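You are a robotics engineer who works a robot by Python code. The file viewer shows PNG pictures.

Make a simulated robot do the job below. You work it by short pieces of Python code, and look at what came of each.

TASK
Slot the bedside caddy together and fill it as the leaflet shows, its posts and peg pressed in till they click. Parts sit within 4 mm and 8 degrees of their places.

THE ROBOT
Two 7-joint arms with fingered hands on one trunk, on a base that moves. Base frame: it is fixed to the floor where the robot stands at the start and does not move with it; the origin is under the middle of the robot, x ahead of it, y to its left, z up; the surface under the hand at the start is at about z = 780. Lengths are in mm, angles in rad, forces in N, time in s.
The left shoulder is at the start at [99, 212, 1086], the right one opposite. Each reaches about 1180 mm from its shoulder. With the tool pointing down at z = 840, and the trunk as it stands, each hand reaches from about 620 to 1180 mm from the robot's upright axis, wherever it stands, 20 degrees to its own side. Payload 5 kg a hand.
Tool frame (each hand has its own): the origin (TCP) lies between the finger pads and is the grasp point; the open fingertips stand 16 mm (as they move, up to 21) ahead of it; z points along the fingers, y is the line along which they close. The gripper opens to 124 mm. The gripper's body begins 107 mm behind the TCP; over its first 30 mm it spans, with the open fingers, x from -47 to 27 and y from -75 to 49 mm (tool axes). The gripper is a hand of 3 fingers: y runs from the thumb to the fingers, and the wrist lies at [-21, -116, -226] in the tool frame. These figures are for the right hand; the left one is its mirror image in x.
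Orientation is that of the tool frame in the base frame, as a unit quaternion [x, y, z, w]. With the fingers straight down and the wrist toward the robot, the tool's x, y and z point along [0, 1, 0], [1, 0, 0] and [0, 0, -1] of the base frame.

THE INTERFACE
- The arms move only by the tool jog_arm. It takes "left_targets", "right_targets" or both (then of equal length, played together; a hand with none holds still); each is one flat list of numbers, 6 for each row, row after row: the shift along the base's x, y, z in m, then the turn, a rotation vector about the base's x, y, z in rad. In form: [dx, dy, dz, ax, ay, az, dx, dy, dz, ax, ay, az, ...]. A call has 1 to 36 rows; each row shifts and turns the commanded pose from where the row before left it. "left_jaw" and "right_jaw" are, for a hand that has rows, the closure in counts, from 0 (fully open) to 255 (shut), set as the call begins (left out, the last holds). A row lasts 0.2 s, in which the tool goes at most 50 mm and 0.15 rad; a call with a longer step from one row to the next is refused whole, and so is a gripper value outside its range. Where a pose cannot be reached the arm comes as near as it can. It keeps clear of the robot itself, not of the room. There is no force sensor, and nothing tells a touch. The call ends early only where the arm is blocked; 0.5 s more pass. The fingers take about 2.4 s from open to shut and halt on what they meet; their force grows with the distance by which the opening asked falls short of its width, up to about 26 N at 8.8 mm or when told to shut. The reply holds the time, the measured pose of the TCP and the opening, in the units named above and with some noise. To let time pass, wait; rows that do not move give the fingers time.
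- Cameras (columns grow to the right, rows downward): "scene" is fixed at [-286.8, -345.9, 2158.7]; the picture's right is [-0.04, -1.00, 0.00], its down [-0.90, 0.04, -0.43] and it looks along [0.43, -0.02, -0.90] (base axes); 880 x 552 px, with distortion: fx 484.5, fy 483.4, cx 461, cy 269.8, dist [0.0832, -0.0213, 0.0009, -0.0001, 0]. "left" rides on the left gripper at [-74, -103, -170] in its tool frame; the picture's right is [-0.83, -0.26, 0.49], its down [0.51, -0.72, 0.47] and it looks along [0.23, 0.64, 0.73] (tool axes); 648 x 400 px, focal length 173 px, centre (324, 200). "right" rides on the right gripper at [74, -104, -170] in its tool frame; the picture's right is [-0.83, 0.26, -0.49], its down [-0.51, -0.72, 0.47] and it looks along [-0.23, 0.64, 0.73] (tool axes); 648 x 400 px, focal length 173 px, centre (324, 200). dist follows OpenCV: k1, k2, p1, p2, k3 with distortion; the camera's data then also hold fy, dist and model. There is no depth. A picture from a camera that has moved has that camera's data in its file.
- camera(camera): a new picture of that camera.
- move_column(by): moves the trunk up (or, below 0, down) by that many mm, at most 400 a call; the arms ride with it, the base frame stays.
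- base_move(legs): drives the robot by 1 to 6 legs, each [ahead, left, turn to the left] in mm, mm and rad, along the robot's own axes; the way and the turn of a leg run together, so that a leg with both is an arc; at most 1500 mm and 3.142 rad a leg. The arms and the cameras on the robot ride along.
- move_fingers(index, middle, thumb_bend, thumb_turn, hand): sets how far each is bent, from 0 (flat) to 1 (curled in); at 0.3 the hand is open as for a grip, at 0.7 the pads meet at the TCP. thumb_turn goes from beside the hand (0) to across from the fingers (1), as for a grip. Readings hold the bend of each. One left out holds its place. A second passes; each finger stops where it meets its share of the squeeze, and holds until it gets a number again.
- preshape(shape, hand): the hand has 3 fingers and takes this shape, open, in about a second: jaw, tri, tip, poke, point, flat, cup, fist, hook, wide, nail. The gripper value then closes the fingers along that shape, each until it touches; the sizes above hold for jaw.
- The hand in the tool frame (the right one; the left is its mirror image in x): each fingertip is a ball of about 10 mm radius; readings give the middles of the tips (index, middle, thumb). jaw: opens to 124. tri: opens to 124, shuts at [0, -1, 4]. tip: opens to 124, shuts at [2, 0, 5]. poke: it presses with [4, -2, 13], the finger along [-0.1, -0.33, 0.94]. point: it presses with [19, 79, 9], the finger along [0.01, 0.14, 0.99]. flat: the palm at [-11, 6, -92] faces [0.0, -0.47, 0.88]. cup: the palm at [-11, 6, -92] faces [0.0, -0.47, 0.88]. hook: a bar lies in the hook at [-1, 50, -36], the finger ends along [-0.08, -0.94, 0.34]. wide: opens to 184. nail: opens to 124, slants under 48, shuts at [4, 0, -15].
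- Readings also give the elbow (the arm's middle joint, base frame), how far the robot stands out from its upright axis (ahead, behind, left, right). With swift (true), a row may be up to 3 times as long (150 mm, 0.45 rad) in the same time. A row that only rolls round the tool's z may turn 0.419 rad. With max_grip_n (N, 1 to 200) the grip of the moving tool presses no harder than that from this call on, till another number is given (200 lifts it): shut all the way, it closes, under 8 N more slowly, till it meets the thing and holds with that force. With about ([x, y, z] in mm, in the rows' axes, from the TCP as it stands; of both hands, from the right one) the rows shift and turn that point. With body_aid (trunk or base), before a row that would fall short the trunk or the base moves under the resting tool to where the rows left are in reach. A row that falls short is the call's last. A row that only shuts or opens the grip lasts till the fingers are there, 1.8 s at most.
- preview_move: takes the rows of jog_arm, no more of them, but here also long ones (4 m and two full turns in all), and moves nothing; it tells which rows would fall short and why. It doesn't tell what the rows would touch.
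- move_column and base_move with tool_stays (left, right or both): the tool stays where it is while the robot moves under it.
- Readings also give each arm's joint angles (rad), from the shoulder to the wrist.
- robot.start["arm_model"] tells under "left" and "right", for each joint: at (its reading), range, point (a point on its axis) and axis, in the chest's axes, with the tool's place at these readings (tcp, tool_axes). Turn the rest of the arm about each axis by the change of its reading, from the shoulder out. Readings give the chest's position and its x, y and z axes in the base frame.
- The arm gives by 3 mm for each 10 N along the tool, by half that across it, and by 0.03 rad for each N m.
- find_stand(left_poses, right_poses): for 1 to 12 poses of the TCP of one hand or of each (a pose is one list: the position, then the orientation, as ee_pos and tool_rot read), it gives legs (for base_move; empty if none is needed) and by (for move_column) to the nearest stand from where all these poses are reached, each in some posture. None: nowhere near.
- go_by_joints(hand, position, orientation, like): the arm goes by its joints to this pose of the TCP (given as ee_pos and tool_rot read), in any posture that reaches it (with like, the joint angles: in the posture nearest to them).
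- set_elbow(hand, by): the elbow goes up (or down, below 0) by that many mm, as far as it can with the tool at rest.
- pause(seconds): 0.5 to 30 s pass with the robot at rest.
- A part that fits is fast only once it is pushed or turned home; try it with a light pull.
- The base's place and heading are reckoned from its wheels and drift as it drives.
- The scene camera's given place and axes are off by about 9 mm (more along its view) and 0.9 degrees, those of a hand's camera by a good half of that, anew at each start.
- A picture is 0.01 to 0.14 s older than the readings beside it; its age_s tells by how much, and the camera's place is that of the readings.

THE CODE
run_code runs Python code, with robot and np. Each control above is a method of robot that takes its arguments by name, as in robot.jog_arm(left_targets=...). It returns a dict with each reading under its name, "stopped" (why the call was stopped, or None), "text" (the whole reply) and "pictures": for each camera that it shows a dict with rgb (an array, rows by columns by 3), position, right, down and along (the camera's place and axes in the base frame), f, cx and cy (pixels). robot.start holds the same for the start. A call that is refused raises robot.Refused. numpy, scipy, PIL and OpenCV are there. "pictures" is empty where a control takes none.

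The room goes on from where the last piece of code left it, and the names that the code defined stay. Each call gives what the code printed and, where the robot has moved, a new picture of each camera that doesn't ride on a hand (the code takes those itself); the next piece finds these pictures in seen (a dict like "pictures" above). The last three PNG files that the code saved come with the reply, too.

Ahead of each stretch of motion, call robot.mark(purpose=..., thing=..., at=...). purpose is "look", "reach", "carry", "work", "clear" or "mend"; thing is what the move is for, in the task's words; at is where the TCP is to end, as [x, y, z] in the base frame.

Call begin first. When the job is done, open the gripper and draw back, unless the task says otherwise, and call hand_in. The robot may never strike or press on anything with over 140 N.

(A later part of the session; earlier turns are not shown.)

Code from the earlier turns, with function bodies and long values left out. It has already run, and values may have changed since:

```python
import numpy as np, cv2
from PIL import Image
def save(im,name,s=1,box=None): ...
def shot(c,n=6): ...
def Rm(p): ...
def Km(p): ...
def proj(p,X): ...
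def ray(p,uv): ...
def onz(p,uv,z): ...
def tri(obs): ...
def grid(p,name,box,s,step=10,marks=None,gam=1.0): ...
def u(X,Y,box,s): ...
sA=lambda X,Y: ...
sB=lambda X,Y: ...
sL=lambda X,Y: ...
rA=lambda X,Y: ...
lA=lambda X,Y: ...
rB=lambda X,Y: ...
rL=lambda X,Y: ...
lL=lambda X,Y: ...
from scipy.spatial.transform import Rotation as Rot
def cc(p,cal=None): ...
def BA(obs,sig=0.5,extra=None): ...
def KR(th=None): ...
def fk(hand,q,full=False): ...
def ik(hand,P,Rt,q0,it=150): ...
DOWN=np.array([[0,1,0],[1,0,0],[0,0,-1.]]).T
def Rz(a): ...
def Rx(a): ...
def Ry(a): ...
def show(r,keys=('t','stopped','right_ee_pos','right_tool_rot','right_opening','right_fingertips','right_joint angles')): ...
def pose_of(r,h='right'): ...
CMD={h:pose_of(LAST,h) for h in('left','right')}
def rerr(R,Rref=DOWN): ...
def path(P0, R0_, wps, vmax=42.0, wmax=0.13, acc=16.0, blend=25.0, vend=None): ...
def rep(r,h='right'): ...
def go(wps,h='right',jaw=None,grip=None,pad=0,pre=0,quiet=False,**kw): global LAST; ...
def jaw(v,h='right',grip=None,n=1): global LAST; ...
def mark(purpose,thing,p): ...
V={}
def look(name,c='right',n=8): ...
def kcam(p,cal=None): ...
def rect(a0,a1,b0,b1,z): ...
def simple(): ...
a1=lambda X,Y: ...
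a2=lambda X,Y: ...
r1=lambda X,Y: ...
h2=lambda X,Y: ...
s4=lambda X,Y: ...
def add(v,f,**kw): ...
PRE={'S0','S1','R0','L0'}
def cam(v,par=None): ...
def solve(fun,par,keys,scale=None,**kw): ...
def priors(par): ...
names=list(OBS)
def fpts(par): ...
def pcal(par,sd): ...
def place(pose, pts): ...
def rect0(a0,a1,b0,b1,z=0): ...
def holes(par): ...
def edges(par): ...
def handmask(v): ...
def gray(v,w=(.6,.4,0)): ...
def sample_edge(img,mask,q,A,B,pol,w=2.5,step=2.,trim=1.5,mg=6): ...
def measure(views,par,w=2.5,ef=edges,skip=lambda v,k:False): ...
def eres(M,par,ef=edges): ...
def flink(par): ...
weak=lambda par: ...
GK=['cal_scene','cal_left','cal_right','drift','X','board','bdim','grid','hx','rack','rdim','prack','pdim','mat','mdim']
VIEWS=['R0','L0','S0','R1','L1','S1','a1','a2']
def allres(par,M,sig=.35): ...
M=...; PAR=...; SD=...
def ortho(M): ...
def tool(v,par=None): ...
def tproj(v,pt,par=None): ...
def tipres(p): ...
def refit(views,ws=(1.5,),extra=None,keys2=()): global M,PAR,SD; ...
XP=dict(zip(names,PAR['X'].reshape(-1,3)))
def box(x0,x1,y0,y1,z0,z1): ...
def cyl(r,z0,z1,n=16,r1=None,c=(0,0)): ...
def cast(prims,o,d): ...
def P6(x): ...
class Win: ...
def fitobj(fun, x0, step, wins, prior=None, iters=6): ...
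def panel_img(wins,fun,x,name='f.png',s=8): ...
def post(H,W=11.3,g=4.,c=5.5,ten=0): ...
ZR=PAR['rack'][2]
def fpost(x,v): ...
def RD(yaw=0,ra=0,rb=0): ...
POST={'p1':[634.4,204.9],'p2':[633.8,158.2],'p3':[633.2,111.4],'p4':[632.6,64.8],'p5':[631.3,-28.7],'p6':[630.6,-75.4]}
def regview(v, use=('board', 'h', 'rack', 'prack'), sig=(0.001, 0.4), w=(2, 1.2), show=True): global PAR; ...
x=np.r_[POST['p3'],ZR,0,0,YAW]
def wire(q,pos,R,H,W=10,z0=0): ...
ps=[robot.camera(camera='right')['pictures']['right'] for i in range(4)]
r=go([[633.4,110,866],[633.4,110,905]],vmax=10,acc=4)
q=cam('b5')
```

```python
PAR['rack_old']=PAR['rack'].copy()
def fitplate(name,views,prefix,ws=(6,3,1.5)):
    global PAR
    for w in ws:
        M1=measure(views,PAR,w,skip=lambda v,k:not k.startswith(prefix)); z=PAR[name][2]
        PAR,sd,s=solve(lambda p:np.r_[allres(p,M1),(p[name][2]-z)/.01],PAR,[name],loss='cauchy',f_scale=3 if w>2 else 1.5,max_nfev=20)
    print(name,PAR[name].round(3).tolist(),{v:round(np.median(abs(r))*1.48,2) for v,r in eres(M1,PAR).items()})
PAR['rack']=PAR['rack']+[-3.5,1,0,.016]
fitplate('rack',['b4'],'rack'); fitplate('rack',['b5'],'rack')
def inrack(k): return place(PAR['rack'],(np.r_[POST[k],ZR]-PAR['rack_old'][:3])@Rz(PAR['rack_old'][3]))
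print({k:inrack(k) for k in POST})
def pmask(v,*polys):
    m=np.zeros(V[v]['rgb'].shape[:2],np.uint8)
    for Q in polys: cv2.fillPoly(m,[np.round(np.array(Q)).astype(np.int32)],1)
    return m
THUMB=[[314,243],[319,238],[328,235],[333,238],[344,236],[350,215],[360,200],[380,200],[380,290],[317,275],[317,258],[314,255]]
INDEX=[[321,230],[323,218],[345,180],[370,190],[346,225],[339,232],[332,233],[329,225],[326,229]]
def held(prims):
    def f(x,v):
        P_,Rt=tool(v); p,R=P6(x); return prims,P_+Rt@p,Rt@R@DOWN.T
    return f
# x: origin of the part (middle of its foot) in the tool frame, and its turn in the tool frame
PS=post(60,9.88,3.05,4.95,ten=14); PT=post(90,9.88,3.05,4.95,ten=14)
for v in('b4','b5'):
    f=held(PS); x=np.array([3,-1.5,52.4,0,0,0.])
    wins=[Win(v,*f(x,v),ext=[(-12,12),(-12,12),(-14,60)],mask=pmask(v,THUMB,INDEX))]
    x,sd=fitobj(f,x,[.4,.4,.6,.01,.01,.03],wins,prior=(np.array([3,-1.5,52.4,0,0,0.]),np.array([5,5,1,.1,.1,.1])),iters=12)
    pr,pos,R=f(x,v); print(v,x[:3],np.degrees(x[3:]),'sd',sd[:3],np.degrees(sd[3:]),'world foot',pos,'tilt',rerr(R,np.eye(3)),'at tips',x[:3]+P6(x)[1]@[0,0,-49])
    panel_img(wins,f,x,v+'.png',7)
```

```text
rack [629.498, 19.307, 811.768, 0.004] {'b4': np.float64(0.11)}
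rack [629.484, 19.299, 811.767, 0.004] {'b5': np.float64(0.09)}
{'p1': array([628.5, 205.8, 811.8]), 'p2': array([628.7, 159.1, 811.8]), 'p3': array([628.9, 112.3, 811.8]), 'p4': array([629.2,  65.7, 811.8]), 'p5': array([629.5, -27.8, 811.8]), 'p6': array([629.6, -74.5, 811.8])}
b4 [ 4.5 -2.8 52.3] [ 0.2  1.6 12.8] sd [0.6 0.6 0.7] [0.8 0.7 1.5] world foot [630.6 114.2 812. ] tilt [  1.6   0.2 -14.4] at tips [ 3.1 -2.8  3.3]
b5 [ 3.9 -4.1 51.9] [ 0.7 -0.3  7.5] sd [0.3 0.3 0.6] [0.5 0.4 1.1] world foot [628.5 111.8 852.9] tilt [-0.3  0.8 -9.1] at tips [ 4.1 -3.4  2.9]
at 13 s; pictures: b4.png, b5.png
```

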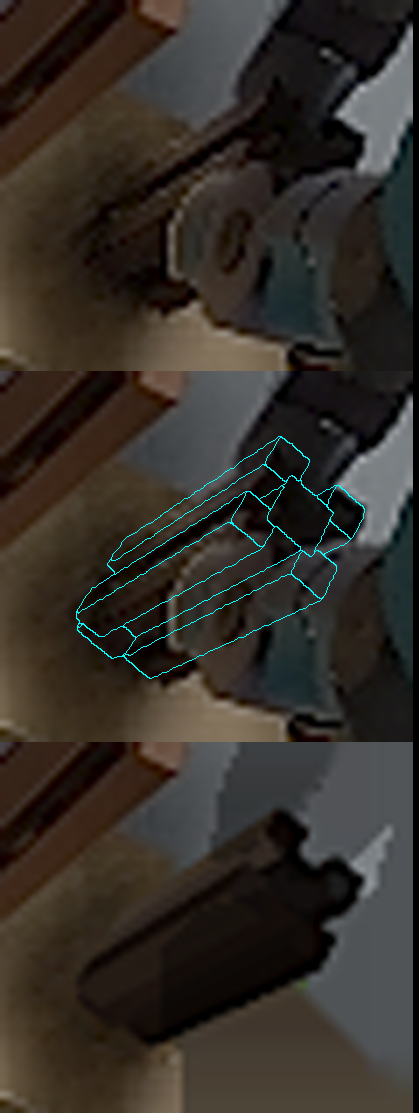

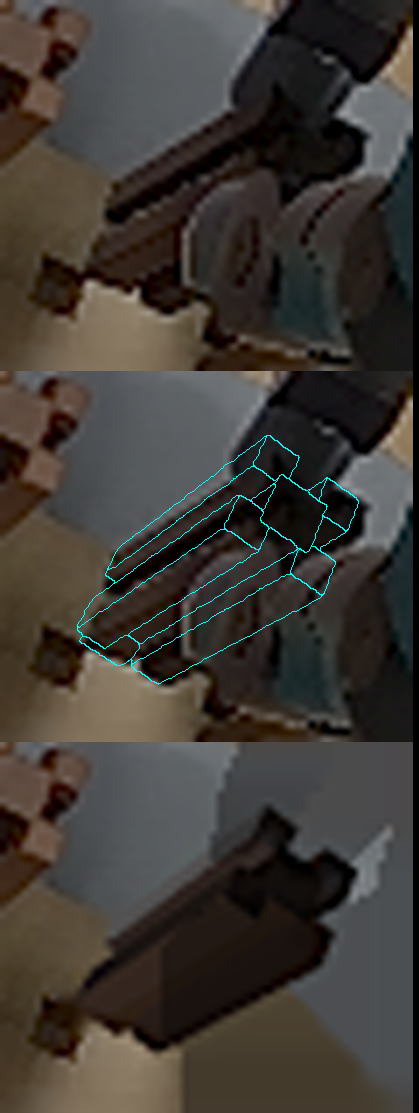

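```python
q=cam('R0'); H=holes(PAR); w=PAR['grid'][2]/2
L=[]
for k in('FL','FM'):
    for dz in(0,-12,-16): L.append(proj(q,place(PAR['board'],H[k]+np.r_[rect0(-w,w,-w,w,dz),[[-w,-w,dz]]])))
grid(V['R0'],'r.png',(50,340,180,380),11,10,L,gam=.7)
# straighten the leaflet
LF=np.array([XP[k] for k in('leafTL','leafTR','leafBR','leafBL')])
def leaf(v,ppm=3,roi=(0,0,420,300)):
    gx,gy=np.meshgrid(np.arange(roi[0],roi[2],1/ppm)/420,np.arange(roi[1],roi[3],1/ppm)/300)
    Xs=((1-gx)*(1-gy))[...,None]*LF[0]+(gx*(1-gy))[...,None]*LF[1]+(gx*gy)[...,None]*LF[2]+((1-gx)*gy)[...,None]*LF[3]
    uv=proj(cam(v),Xs).astype(np.float32); return cv2.remap(V[v]['rgb'],uv[...,0],uv[...,1],cv2.INTER_CUBIC)
br=lambda a,g=.7:(255*(a/255.)**g).astype(np.uint8)
Image.fromarray(br(leaf('b4',3.5))).save('lf.png')
Image.fromarray(br(leaf('R0',3.5))).save('lf2.png')
```

```text
at 13 s; pictures: r.png, lf.png, lf2.png
```

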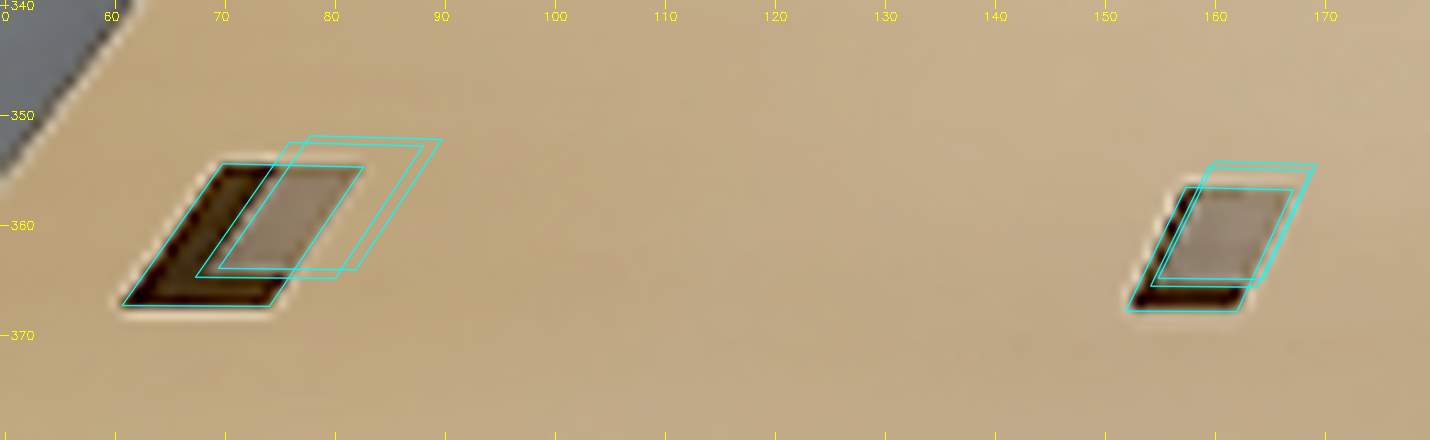

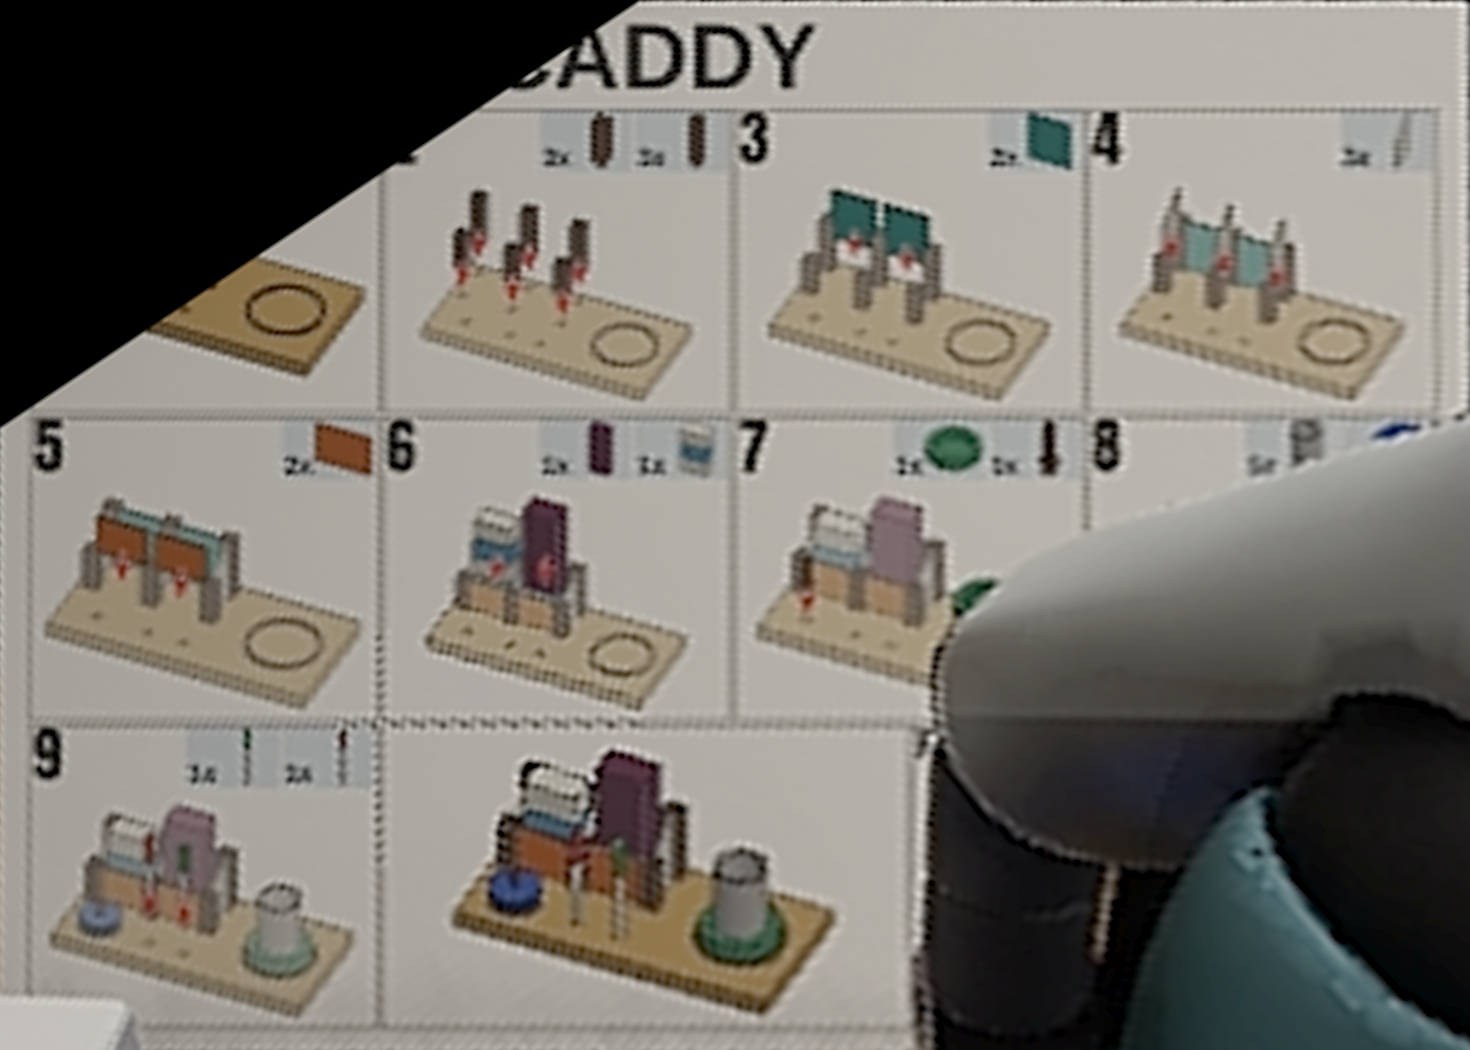

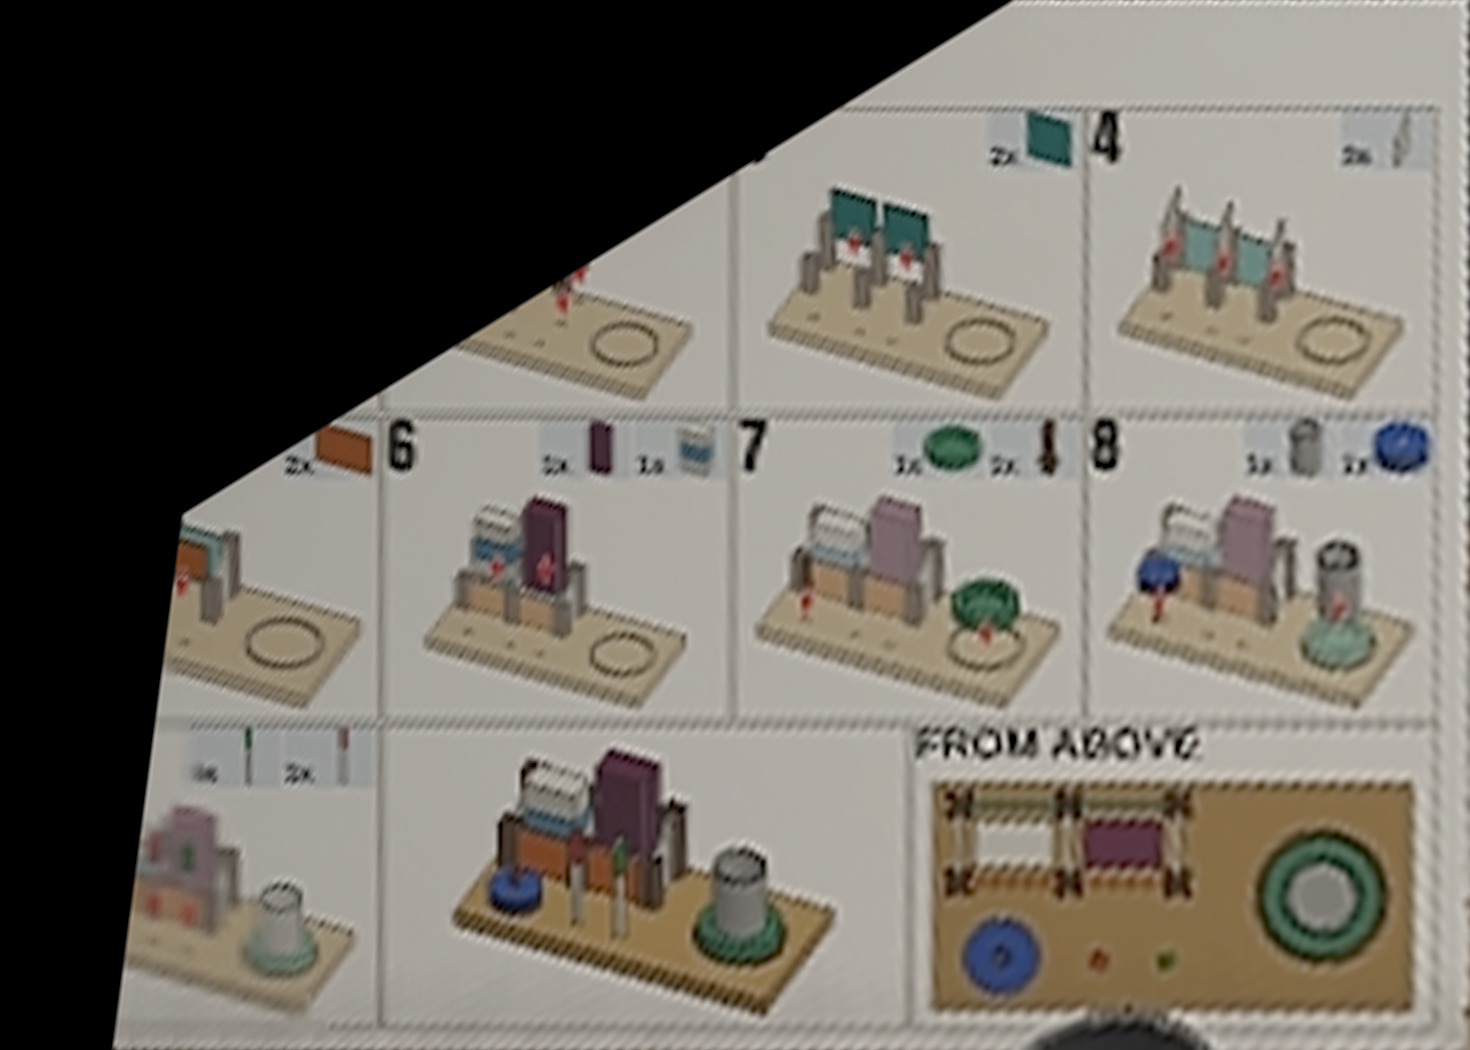

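```python
def tocam(v,X): q=cam(v); return Rm(q)@(np.array(X)-q['position'])
def cam2tool(v,Pc,par):
    q=cam(v,par); P_,Rt=tool(v,par); return Rt.T@(q['position']+Rm(q).T@Pc-P_)
Pc_b4=tocam('b4',inrack('p3')+[0,0,49])
EXTRA=[lambda p:(cam2tool('b4',Pc_b4,p)[:2]-[3.2,-1.3])/.5]
POSTL={k:(np.r_[POST[k],ZR]-PAR['rack_old'][:3])@Rz(PAR['rack_old'][3]) for k in POST}
rack_new=PAR['rack'].copy(); PAR['rack']=PAR['rack_old'].copy(); PAR['rack2']=rack_new
_edges=edges
def edges2(par):
    E=_edges(par); a,b=par['rdim']; Q=place(par['rack2'],rect0(-a,a,-b,b))
    for i in range(4): E[f'rk{i}']=(Q[i],Q[(i+1)%4],1)
    return E
measure.__defaults__=(2.5,edges2,lambda v,k:False); eres.__defaults__=(edges2,)
OLD={'R0','L0','S0','R1','L1','S1','a1','a2','b1'}
def refit(views,ws=(1.5,),keys2=('rack2',)):
    global PAR,SD,M
    for w in ws:
        M=measure(views,PAR,w,skip=lambda v,k:k in('mat2','mat3') or (k=='mat0' and v[0]=='S') or (k.startswith('rack') and v not in OLD) or (k.startswith('rk') and v in OLD))
        keys=GK+['n_'+v for v in views if 'n_'+v in PAR]+list(keys2)
        PAR,SD,s=solve(lambda p:np.concatenate([fpts(p)*.5,flink(p),weak(p),allres(p,M),priors(p)*.87,tipres(p),(p['rack2'][2:3]-p['rack'][2])/.05]+[e(p) for e in EXTRA]),PAR,keys,loss='cauchy',f_scale=2,max_nfev=12)
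    pcal({k:PAR[k] for k in keys},SD)
    for k in GK[5:]+list(keys2): print(k,PAR[k].round(3).tolist())
VIEWS+=['b1','b4','b5']
refit(VIEWS,(1.5,1.2)); print(tipres(PAR)*.8,cam2tool('b4',Pc_b4,PAR))
XP=dict(zip(names,PAR['X'].reshape(-1,3))); print(XP['tabFL'])
```

```text
cal_scene [0.38, -0.5, -0.01] [-0.67, 1.84, 11.09] sd ([0.07, 0.1, 0.09], [2.8, 2.1, 2.9])
cal_left [0.59, 0.05, 0.36] [-2.01, -0.34, 2.42] sd ([0.08, 0.11, 0.09], [1.4, 1.1, 1.5])
cal_right [0.6, 0.11, -0.49] [-4.97, -3.45, 3.91] sd ([0.06, 0.05, 0.07], [0.8, 1.0, 1.4])
n_R0 [-0.06, 0.04, 0.0] [0.1, -0.08, -1.02] sd ([0.05, 0.05, 0.05], [0.3, 0.3, 0.4])
n_L0 [0.02, 0.03, -0.04] [-0.09, 0.07, 0.01] sd ([0.05, 0.06, 0.05], [0.3, 0.3, 0.3])
n_R1 [0.02, 0.04, -0.04] [-0.21, -0.01, 0.0] sd ([0.03, 0.04, 0.03], [0.3, 0.3, 0.2])
n_L1 [-0.02, -0.03, 0.05] [0.12, -0.04, -0.02] sd ([0.05, 0.05, 0.06], [0.3, 0.3, 0.3])
n_a1 [-0.03, 0.03, 0.01] [-0.47, -0.14, -0.89] sd ([0.03, 0.04, 0.03], [0.3, 0.2, 0.2])
n_a2 [0.0, 0.0, 0.06] [0.58, 0.29, 0.31] sd ([0.03, 0.04, 0.03], [0.3, 0.2, 0.2])
n_b1 [0.02, -0.01, 0.03] [0.25, -0.12, -0.04] sd ([0.03, 0.04, 0.03], [0.2, 0.2, 0.2])
n_b4 [0.04, -0.03, -0.01] [0.09, 0.13, 0.22] sd ([0.03, 0.04, 0.03], [0.2, 0.2, 0.2])
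n_b5 [-0.0, -0.04, -0.07] [-0.31, -0.08, 1.23] sd ([0.03, 0.04, 0.03], [0.2, 0.2, 0.2])
drift [ 3.3 -2.6] -0.3428221586717798
board [507.997, -71.464, 813.469, -0.014]
bdim [-123.779, 45.939, -257.053, 101.632]
grid [57.869, 81.64, 10.559]
hx [-83.719, 49.742, -86.644, -23.129, -86.764, -73.007]
rack [635.557, 18.329, 808.92, -0.014]
rdim [30.131, 217.003]
prack [550.237, 355.615, 809.438, -0.013]
pdim [164.572, 49.869]
mat [551.453, 36.33, 790.472, -0.014]
mdim [189.127, 398.168]
rack2 [632.941, 19.364, 808.92, 0.004]
[0.  1.3] [ 3.  -1.6  4.8]
[1034.2  577.5  781.8]
at 13 s; pictures: none, as the robot has not moved
```

```python
def HOLE(k): return place(PAR['board'],holes(PAR)[k])
print({k:HOLE(k) for k in holes(PAR)})
r=go([[600,92,928],([482.5,8.5,930],RD(-1.5))],pad=1)
look('c1',n=12); regview('c1',use=('board','h','prack','rk')); q=cam('c1'); print(tool('c1')[0],rerr(tool('c1')[1]))
grid(V['c1'],'r.png',(280,205,360,285),12,10,[tproj('c1',t) for t in r['right_fingertips']],gam=.45)
grid(V['c1'],'r2.png',(150,120,520,400),4,20,[proj(q,np.array(e[:2])) for e in edges(PAR).values()],gam=.7)
```

```text
{'BL': array([538.1,   9.8, 813.5]), 'BM': array([536.9, -71.9, 813.5]), 'BR': array([ 535.8, -153.5,  813.5]), 'FL': array([480.2,  10.6, 813.5]), 'FM': array([479.1, -71.1, 813.5]), 'FR': array([ 477.9, -152.7,  813.5]), 'peg': array([425. , -20.6, 813.5]), 'red': array([421. , -93.4, 813.5]), 'green': array([ 420.2, -143.3,  813.5])}
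t=15.2 stop=None pos [483.6   6.8 931.3] dev [ 1.1 -1.7  1.3] rot dev [0.14, -0.18, -0.02] open 11.8 tips [[3.6, 12.9, 3.4], [-12.9, -1.7, -72.1], [-0.8, -14.3, 2.0]]
c1 view corr [0.04, -0.15, 0.11] [-1.08, 0.15, 0.85] n 276 res 0.1
[482.9   8.7 930.7] [ 0.  -0.1 -1.5]
at 15 s; pictures: scene, r.png, r2.png
```

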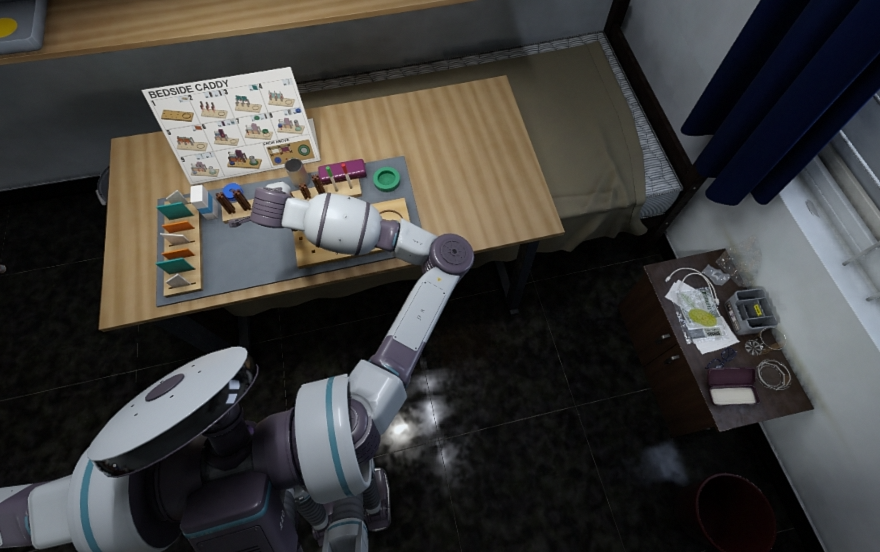

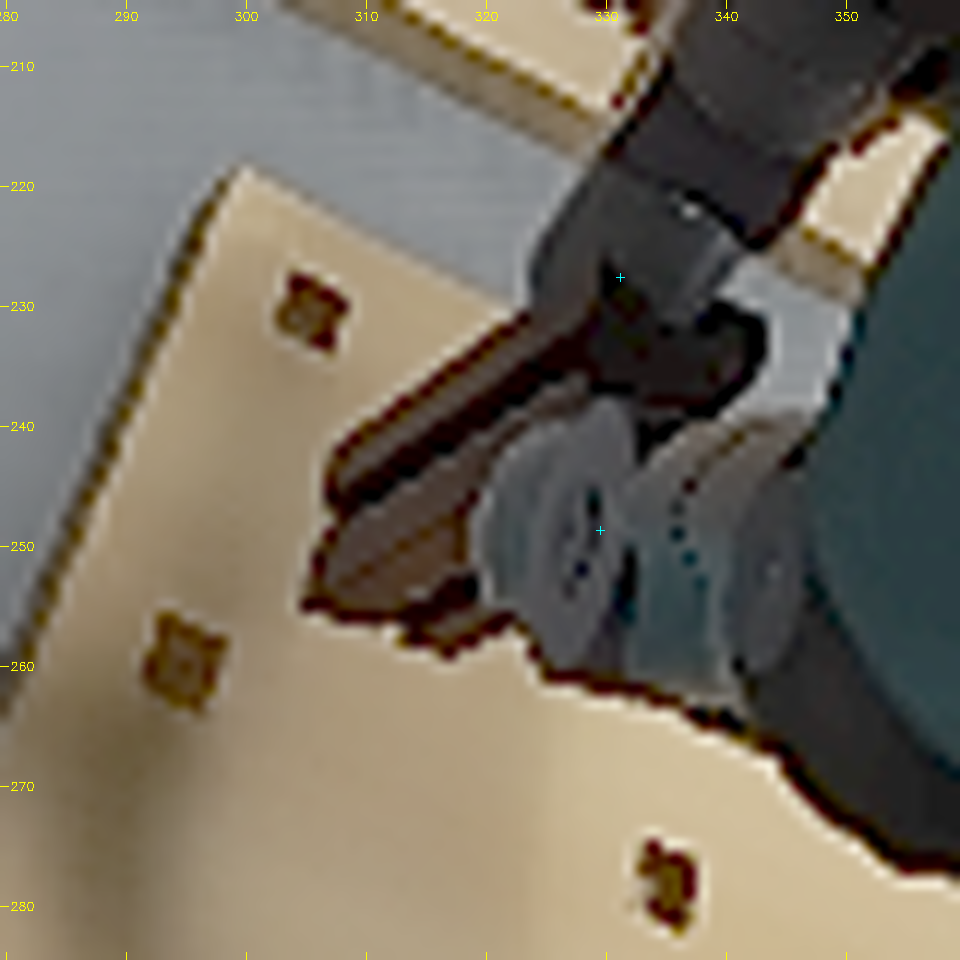

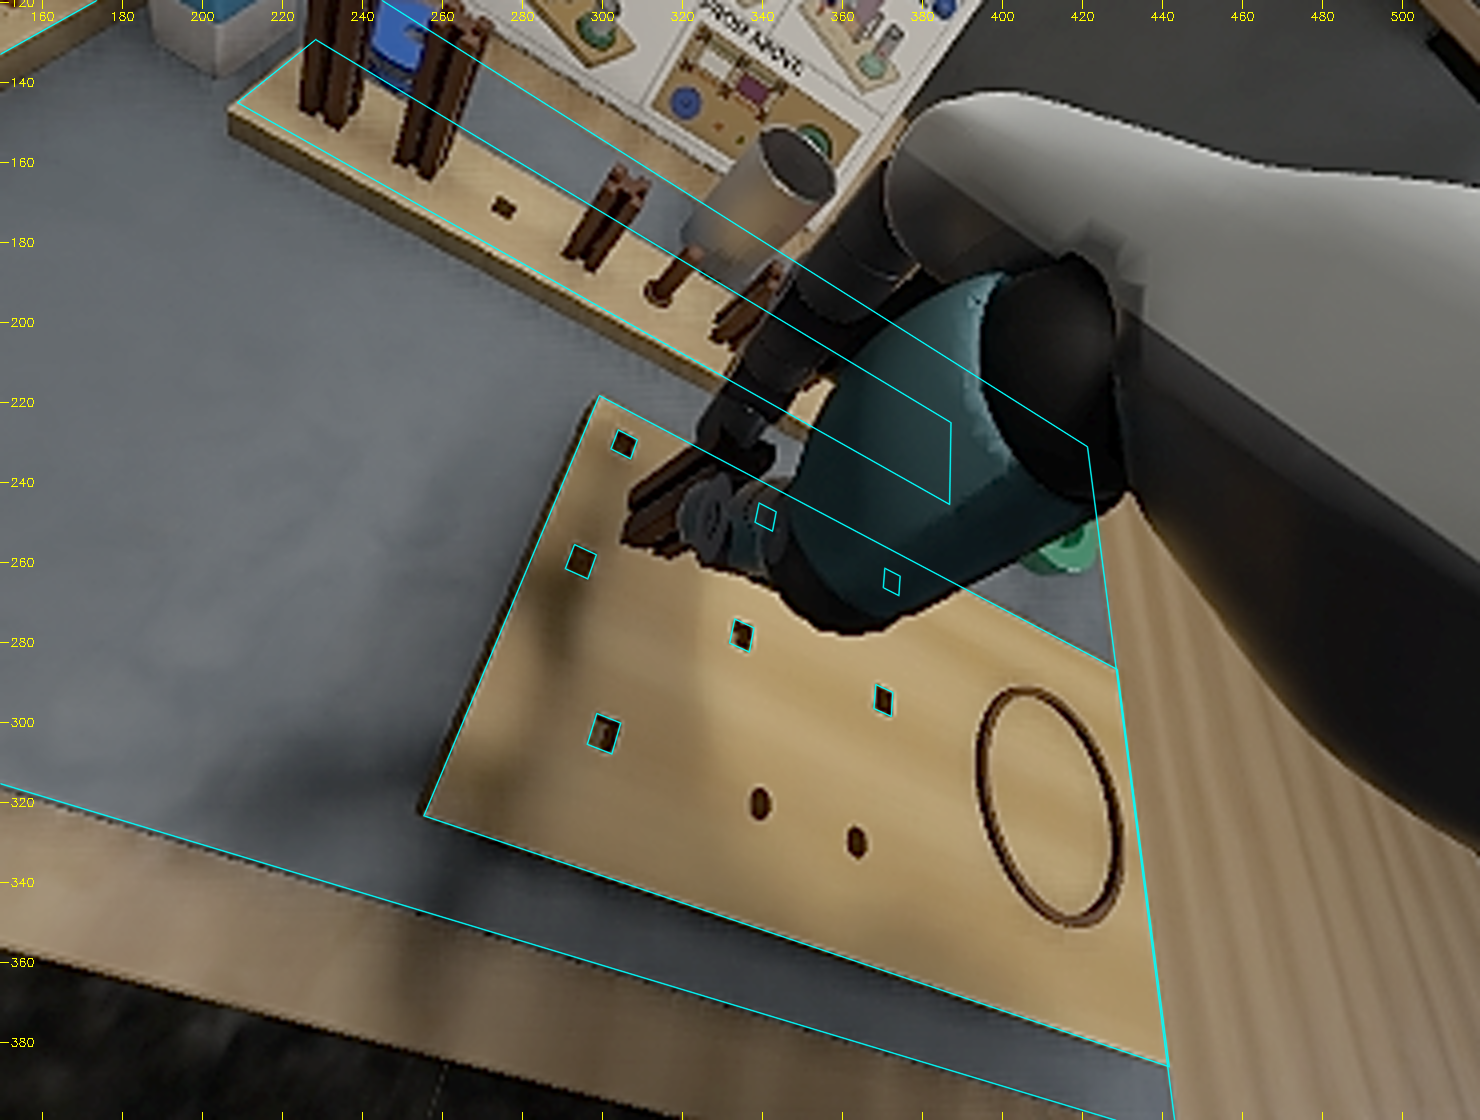

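```python
THUMB=[[317,243],[321,238],[330,235],[334,238],[344,236],[350,215],[360,200],[380,200],[380,290],[324,270],[321,256],[317,254]]
TOP=[[321,230],[323,218],[345,180],[370,190],[350,240],[326,238]]
def fitheld(v,prims,x0,psd,ext,masks,name='f.png',step=(.4,.4,.6,.01,.01,.03),s=7,mean=None):
    f=held(prims); x=np.array(x0,float)
    wins=[Win(v,*f(x,v),ext=ext,mask=pmask(v,*masks),pad=7)]
    x,sd=fitobj(f,x,step,wins,prior=(x.copy() if mean is None else np.array(mean,float),np.array(psd)),iters=14)
    wins[0].prep(*f(x,v)); e=np.sqrt(np.mean(wins[0].res(*f(x,v))**2))*30
    pr,pos,R=f(x,v); print(v,x[:3].round(2).tolist(),np.degrees(x[3:]),'sd',sd[:3],np.degrees(sd[3:]),'world',pos,'tilt',rerr(R,np.eye(3)),'at tips',x[:3]+P6(x)[1]@[0,0,3.5-x[2]],'rms',round(e,1))
    if name: panel_img(wins,f,x,name,s)
    return x
PS0=post(60,9.88,3.05,4.95,ten=0); PS=post(60,9.88,3.05,4.95,ten=11)
for y0,n in((0,'f.png'),(.25,'f2.png')):
    x=fitheld('c1',PS0,[1.5,-3,54,0,0,y0],[5,5,.7,.1,.1,.5],[(-12,12),(-12,12),(-14,60)],[THUMB,TOP],n)
```

```text
c1 [0.04, -2.54, 54.41] [ 2.2  0.9 -7.6] sd [0.2 0.2 0.5] [0.6 0.5 0.6] world [480.5   8.9 876.3] tilt [0.9 2.  6.1] at tips [-0.6 -0.6  3.5] rms 5.2
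c1 [0.94, -3.01, 54.28] [1.  0.2 1.8] sd [0.2 0.2 0.4] [0.8 0.6 0.7] world [480.    9.8 876.4] tilt [ 0.3  0.9 -3.3] at tips [ 0.7 -2.1  3.5] rms 6.6
at 15 s; pictures: f.png, f2.png
```

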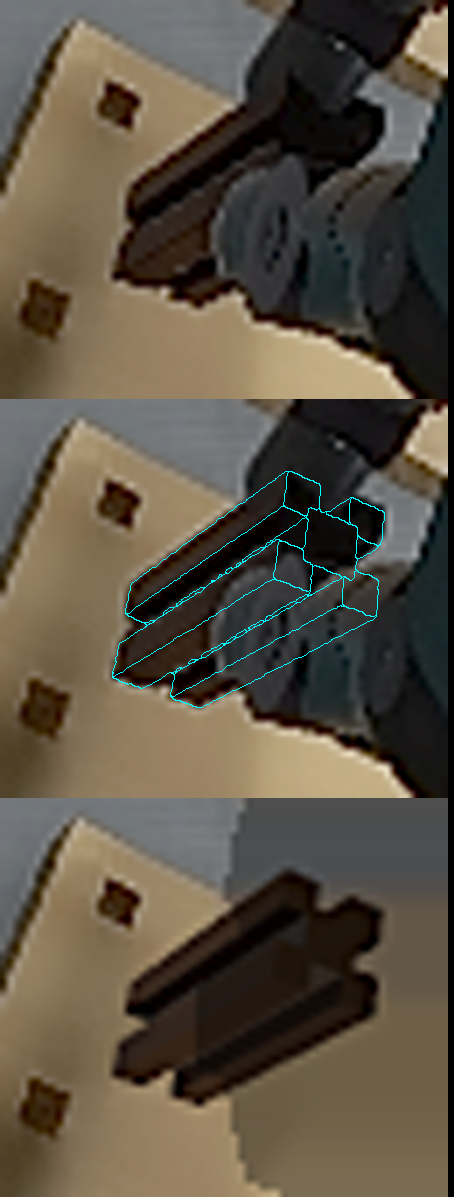

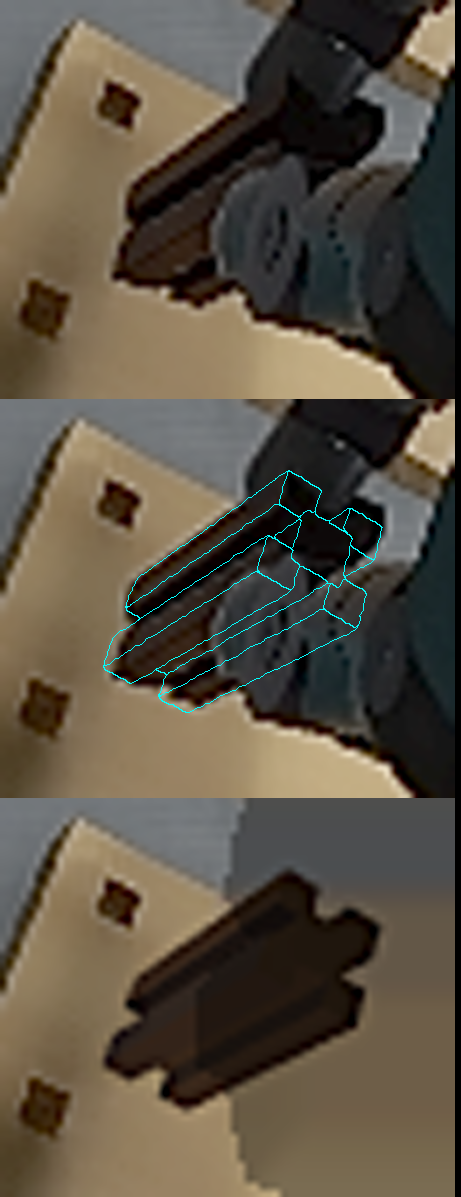

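```python
r=jaw(255,grip=8,n=4); print(r['right_bend'])
look('c2',n=12); regview('c2',use=('board','h','prack','rk')); print(tool('c2')[0],rerr(tool('c2')[1]))
grid(V['c2'],'r.png',(280,205,360,285),12,10,[tproj('c2',t) for t in r['right_fingertips']],gam=.45)
x=fitheld('c2',PS,[0,-2.5,54,0,0,-.1],[5,5,.7,.1,.1,.5],[(-12,12),(-12,12),(-14,60)],[THUMB,TOP])
```

```text
t=16.5 stop=None pos [483.9   6.7 931.3] dev [ 1.4 -1.8  1.3] rot dev [0.02, 0.16, 0.14] open 11.1 tips [[2.8, 12.9, 5.3], [-12.9, -1.7, -72.1], [2.2, -15.0, 2.6]]
[0.67, 1.0, 0.66, 1.0]
c2 view corr [-0.0, -0.05, -0.0] [0.61, 1.14, 0.23] n 276 res 0.09
[483.1   8.6 930.8] [-0.   0.1 -1.6]
c2 [1.99, -2.41, 54.53] [ 0.3  1.1 -1.5] sd [0.2 0.2 0.4] [0.5 0.4 0.6] world [480.7  10.6 876.2] tilt [ 1.1  0.4 -0. ] at tips [ 1.  -2.1  3.5] rms 5.1
at 16 s; pictures: scene, r.png, f.png
```

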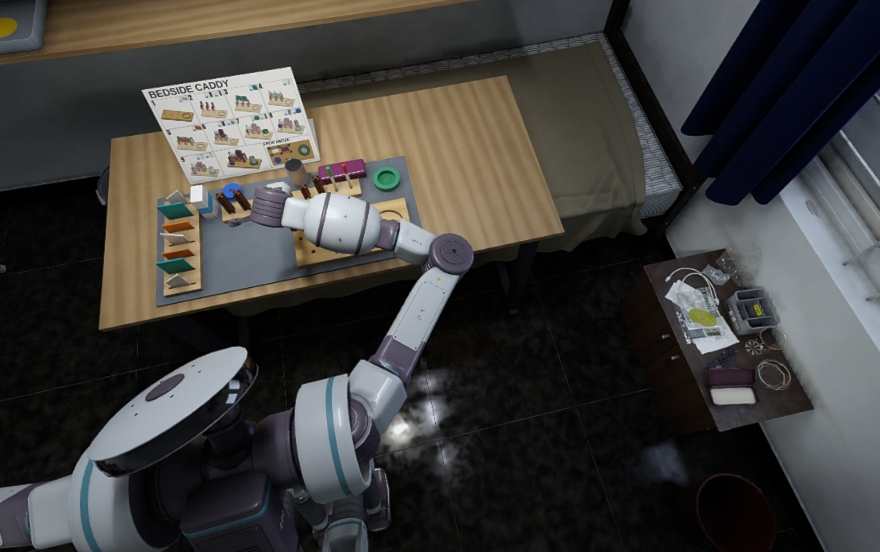

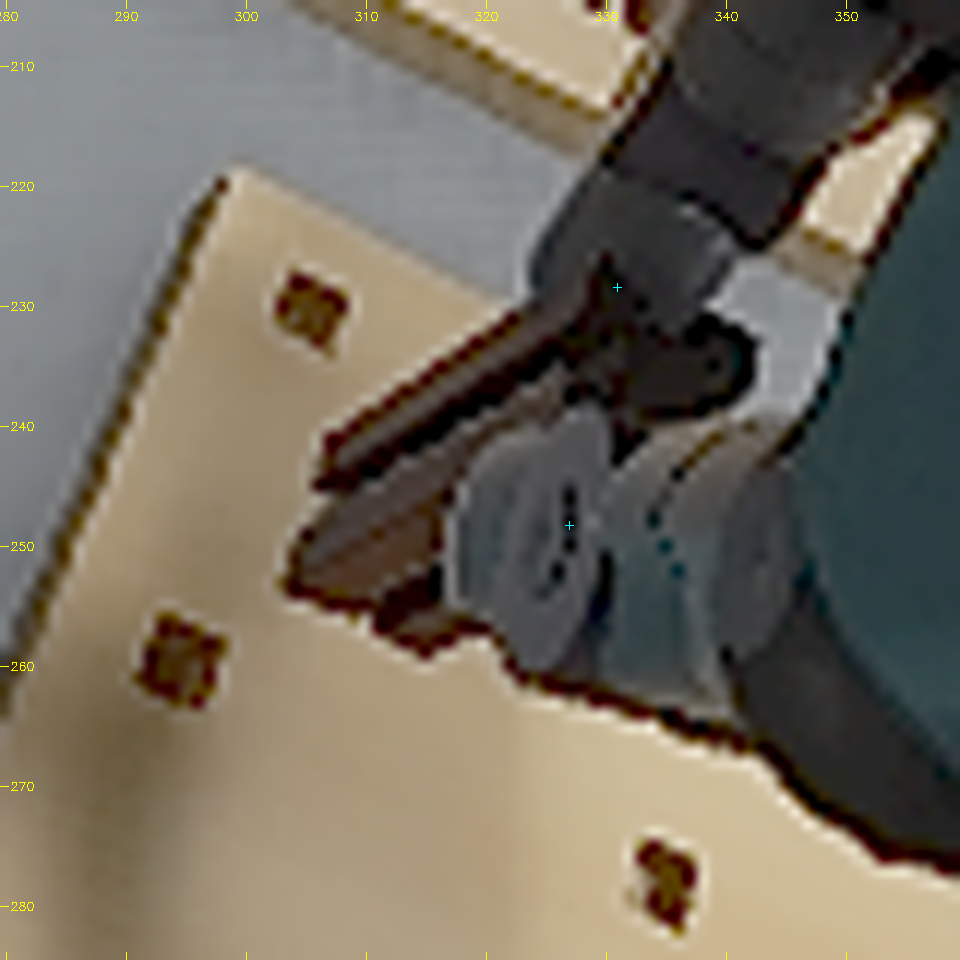

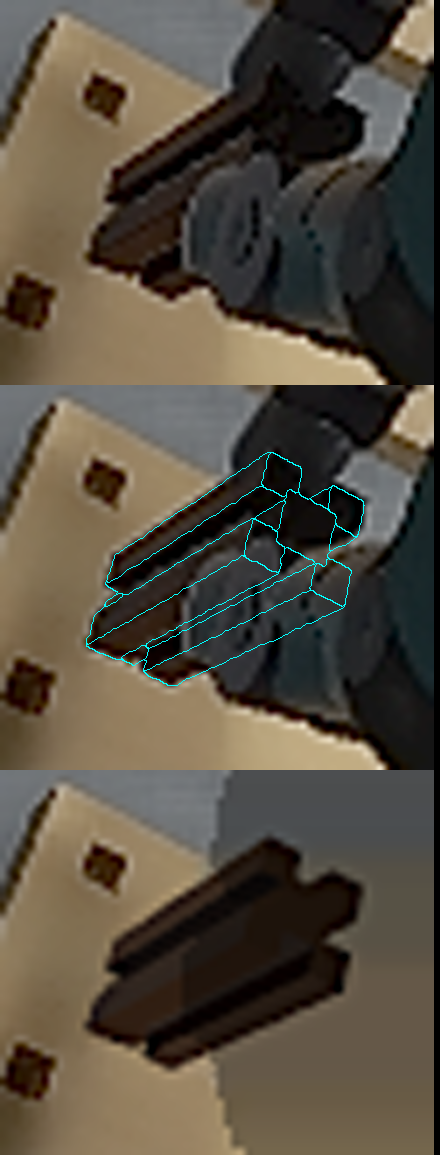

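```python
XH=x.copy()
regview.__defaults__=(('board','h','prack','rk'),(.002,.8),(2.5,1.2),True)
def partpose(v,x): P_,Rt=tool(v); p,R=P6(x); return P_+Rt@p,Rt@R@DOWN.T
def rel(d,rot=(0,0,0),h='right'): return (CMD[h][0]+np.array(d,float),Rot.from_rotvec(np.radians(rot)).as_matrix()@CMD[h][1])
r=go([rel([-.4,-.1,-47],(0,0,-.7))],vmax=25,acc=10,vend=6,pad=1)
look('c3',n=12); regview('c3'); print(tool('c3')[0],rerr(tool('c3')[1]),'foot',partpose('c3',XH)[0],'hole',HOLE('FL'))
x=fitheld('c3',PS,XH,[5,5,.7,.1,.1,.5],[(-12,12),(-12,12),(-14,60)],[THUMB,TOP])
q=cam('c3'); grid(V['c3'],'r.png',(280,205,360,285),12,10,[proj(q,np.array(e[:2])) for k,e in edges(PAR).items() if k[0]=='h'],gam=.45)
```

```text
t=18.0 stop=None pos [483.6   7.6 883.9] dev [ 1.5 -0.8  0.9] rot dev [0.0, 0.0, 0.19] open 11.2 tips [[2.8, 12.9, 5.3], [-12.9, -1.7, -72.1], [0.9, -16.2, 2.9]]
c3 view corr [0.03, 0.02, 0.04] [-0.7, 1.56, 0.7] n 295 res 0.09
[483.3   8.2 883.1] [-0.1  0.  -2.1] foot [480.9  10.2 828.6] hole [480.2  10.6 813.5]
c3 [2.16, -2.37, 54.41] [ 0.1  1.5 -3.5] sd [0.3 0.3 0.6] [1.2 1.  1.3] world [480.9  10.4 828.7] tilt [1.4 0.1 1.4] at tips [ 0.8 -2.3  3.5] rms 4.3
at 18 s; pictures: scene, f.png, r.png
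```

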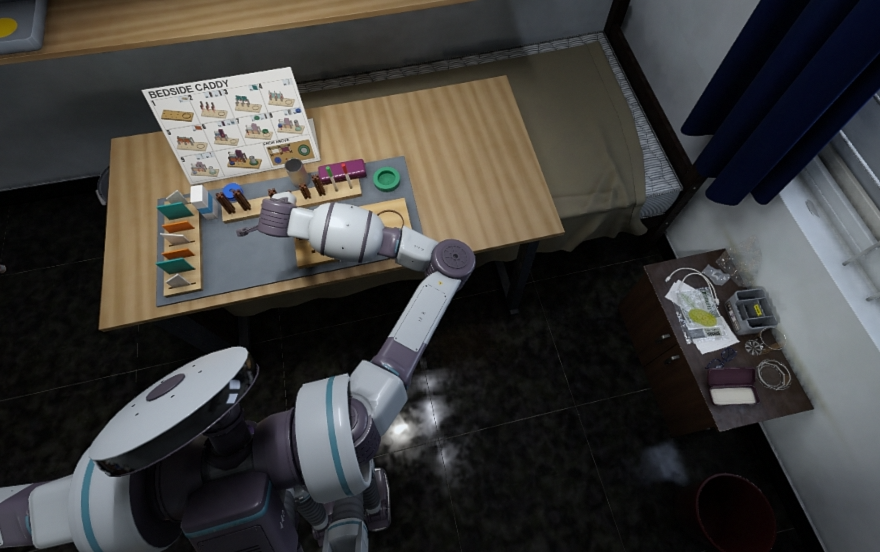

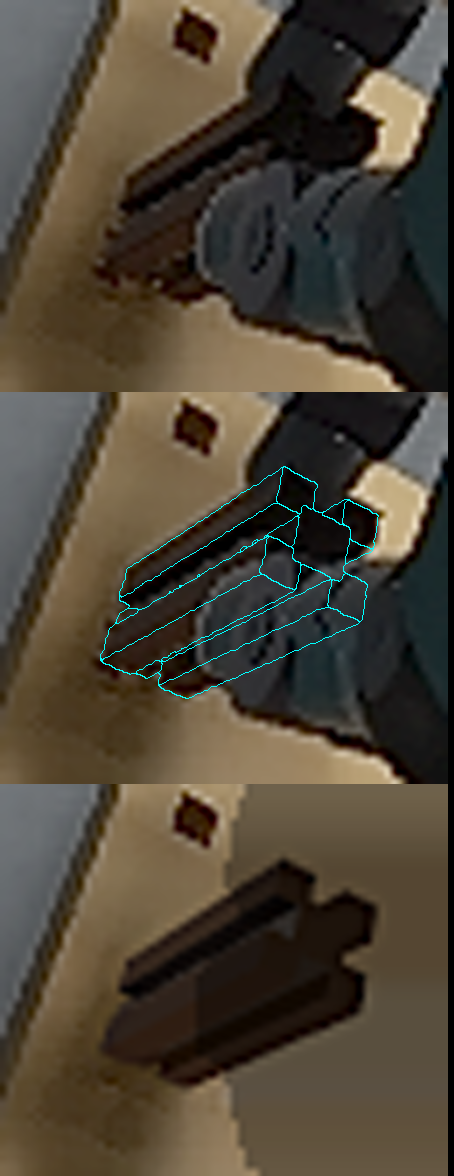

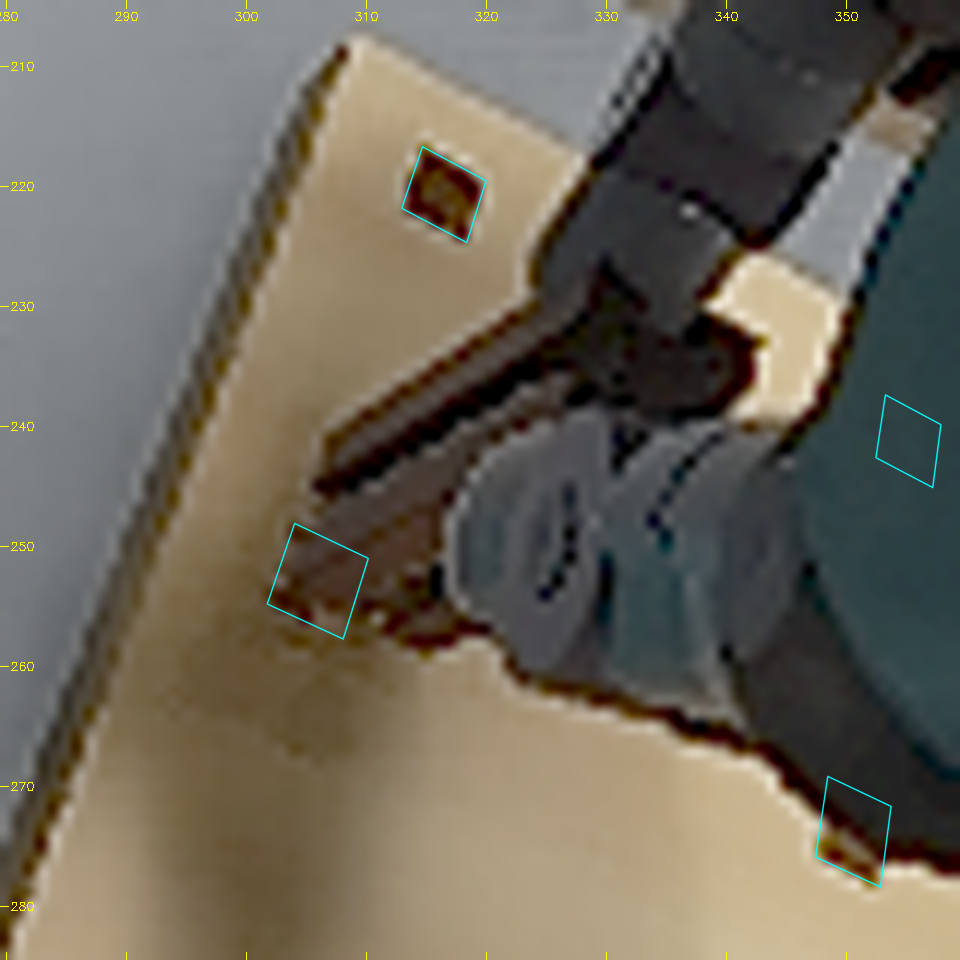

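```python
mark('work','short post',[482.5,8.4,866])
r=go([rel([-.7,.1,-1],(0,0,-.7)),rel([-.7,.1,-9],(0,0,-.7))],vmax=3,acc=2,pad=1)
look('c4',n=12); regview('c4'); print(tool('c4')[0],rerr(tool('c4')[1]),'foot',partpose('c4',XH)[0],'hole',HOLE('FL'))
x=fitheld('c4',PS0,XH,[5,5,3,.1,.1,.5],[(-12,12),(-12,12),(-14,60)],[THUMB,TOP])
def side(vs,name='r2.png',box=(295,215,350,270),s=8,g=.45):
    Image.fromarray(np.hstack([cv2.resize(br(V[v]['rgb'][box[1]:box[3],box[0]:box[2]],g),None,fx=s,fy=s,interpolation=cv2.INTER_CUBIC) for v in vs])).save(name)
side(['c2','c3','c4'])
```

```text
t=19.3 stop=None pos [481.4   6.9 873.1] dev [ 0.  -1.6 -0.9] rot dev [0.0, 0.0, -0.0] open 11.2 tips [[2.8, 12.9, 5.3], [-12.9, -1.7, -72.1], [0.9, -16.2, 2.9]]
c4 view corr [0.02, -0.05, 0.09] [0.71, 1.52, 0.7] n 283 res 0.09
[482.1   8.5 873. ] [-0.1  0.  -2.8] foot [479.7  10.5 818.5] hole [480.2  10.6 813.5]
c4 [2.83, -2.89, 52.21] [ 2.4  3.7 -3.5] sd [0.3 0.4 1. ] [1.2 1.1 1.3] world [479.3  11.4 820.8] tilt [3.7 2.4 0.6] at tips [-0.2 -0.8  3.6] rms 4.0
at 19 s; pictures: scene, f.png, r2.png
```

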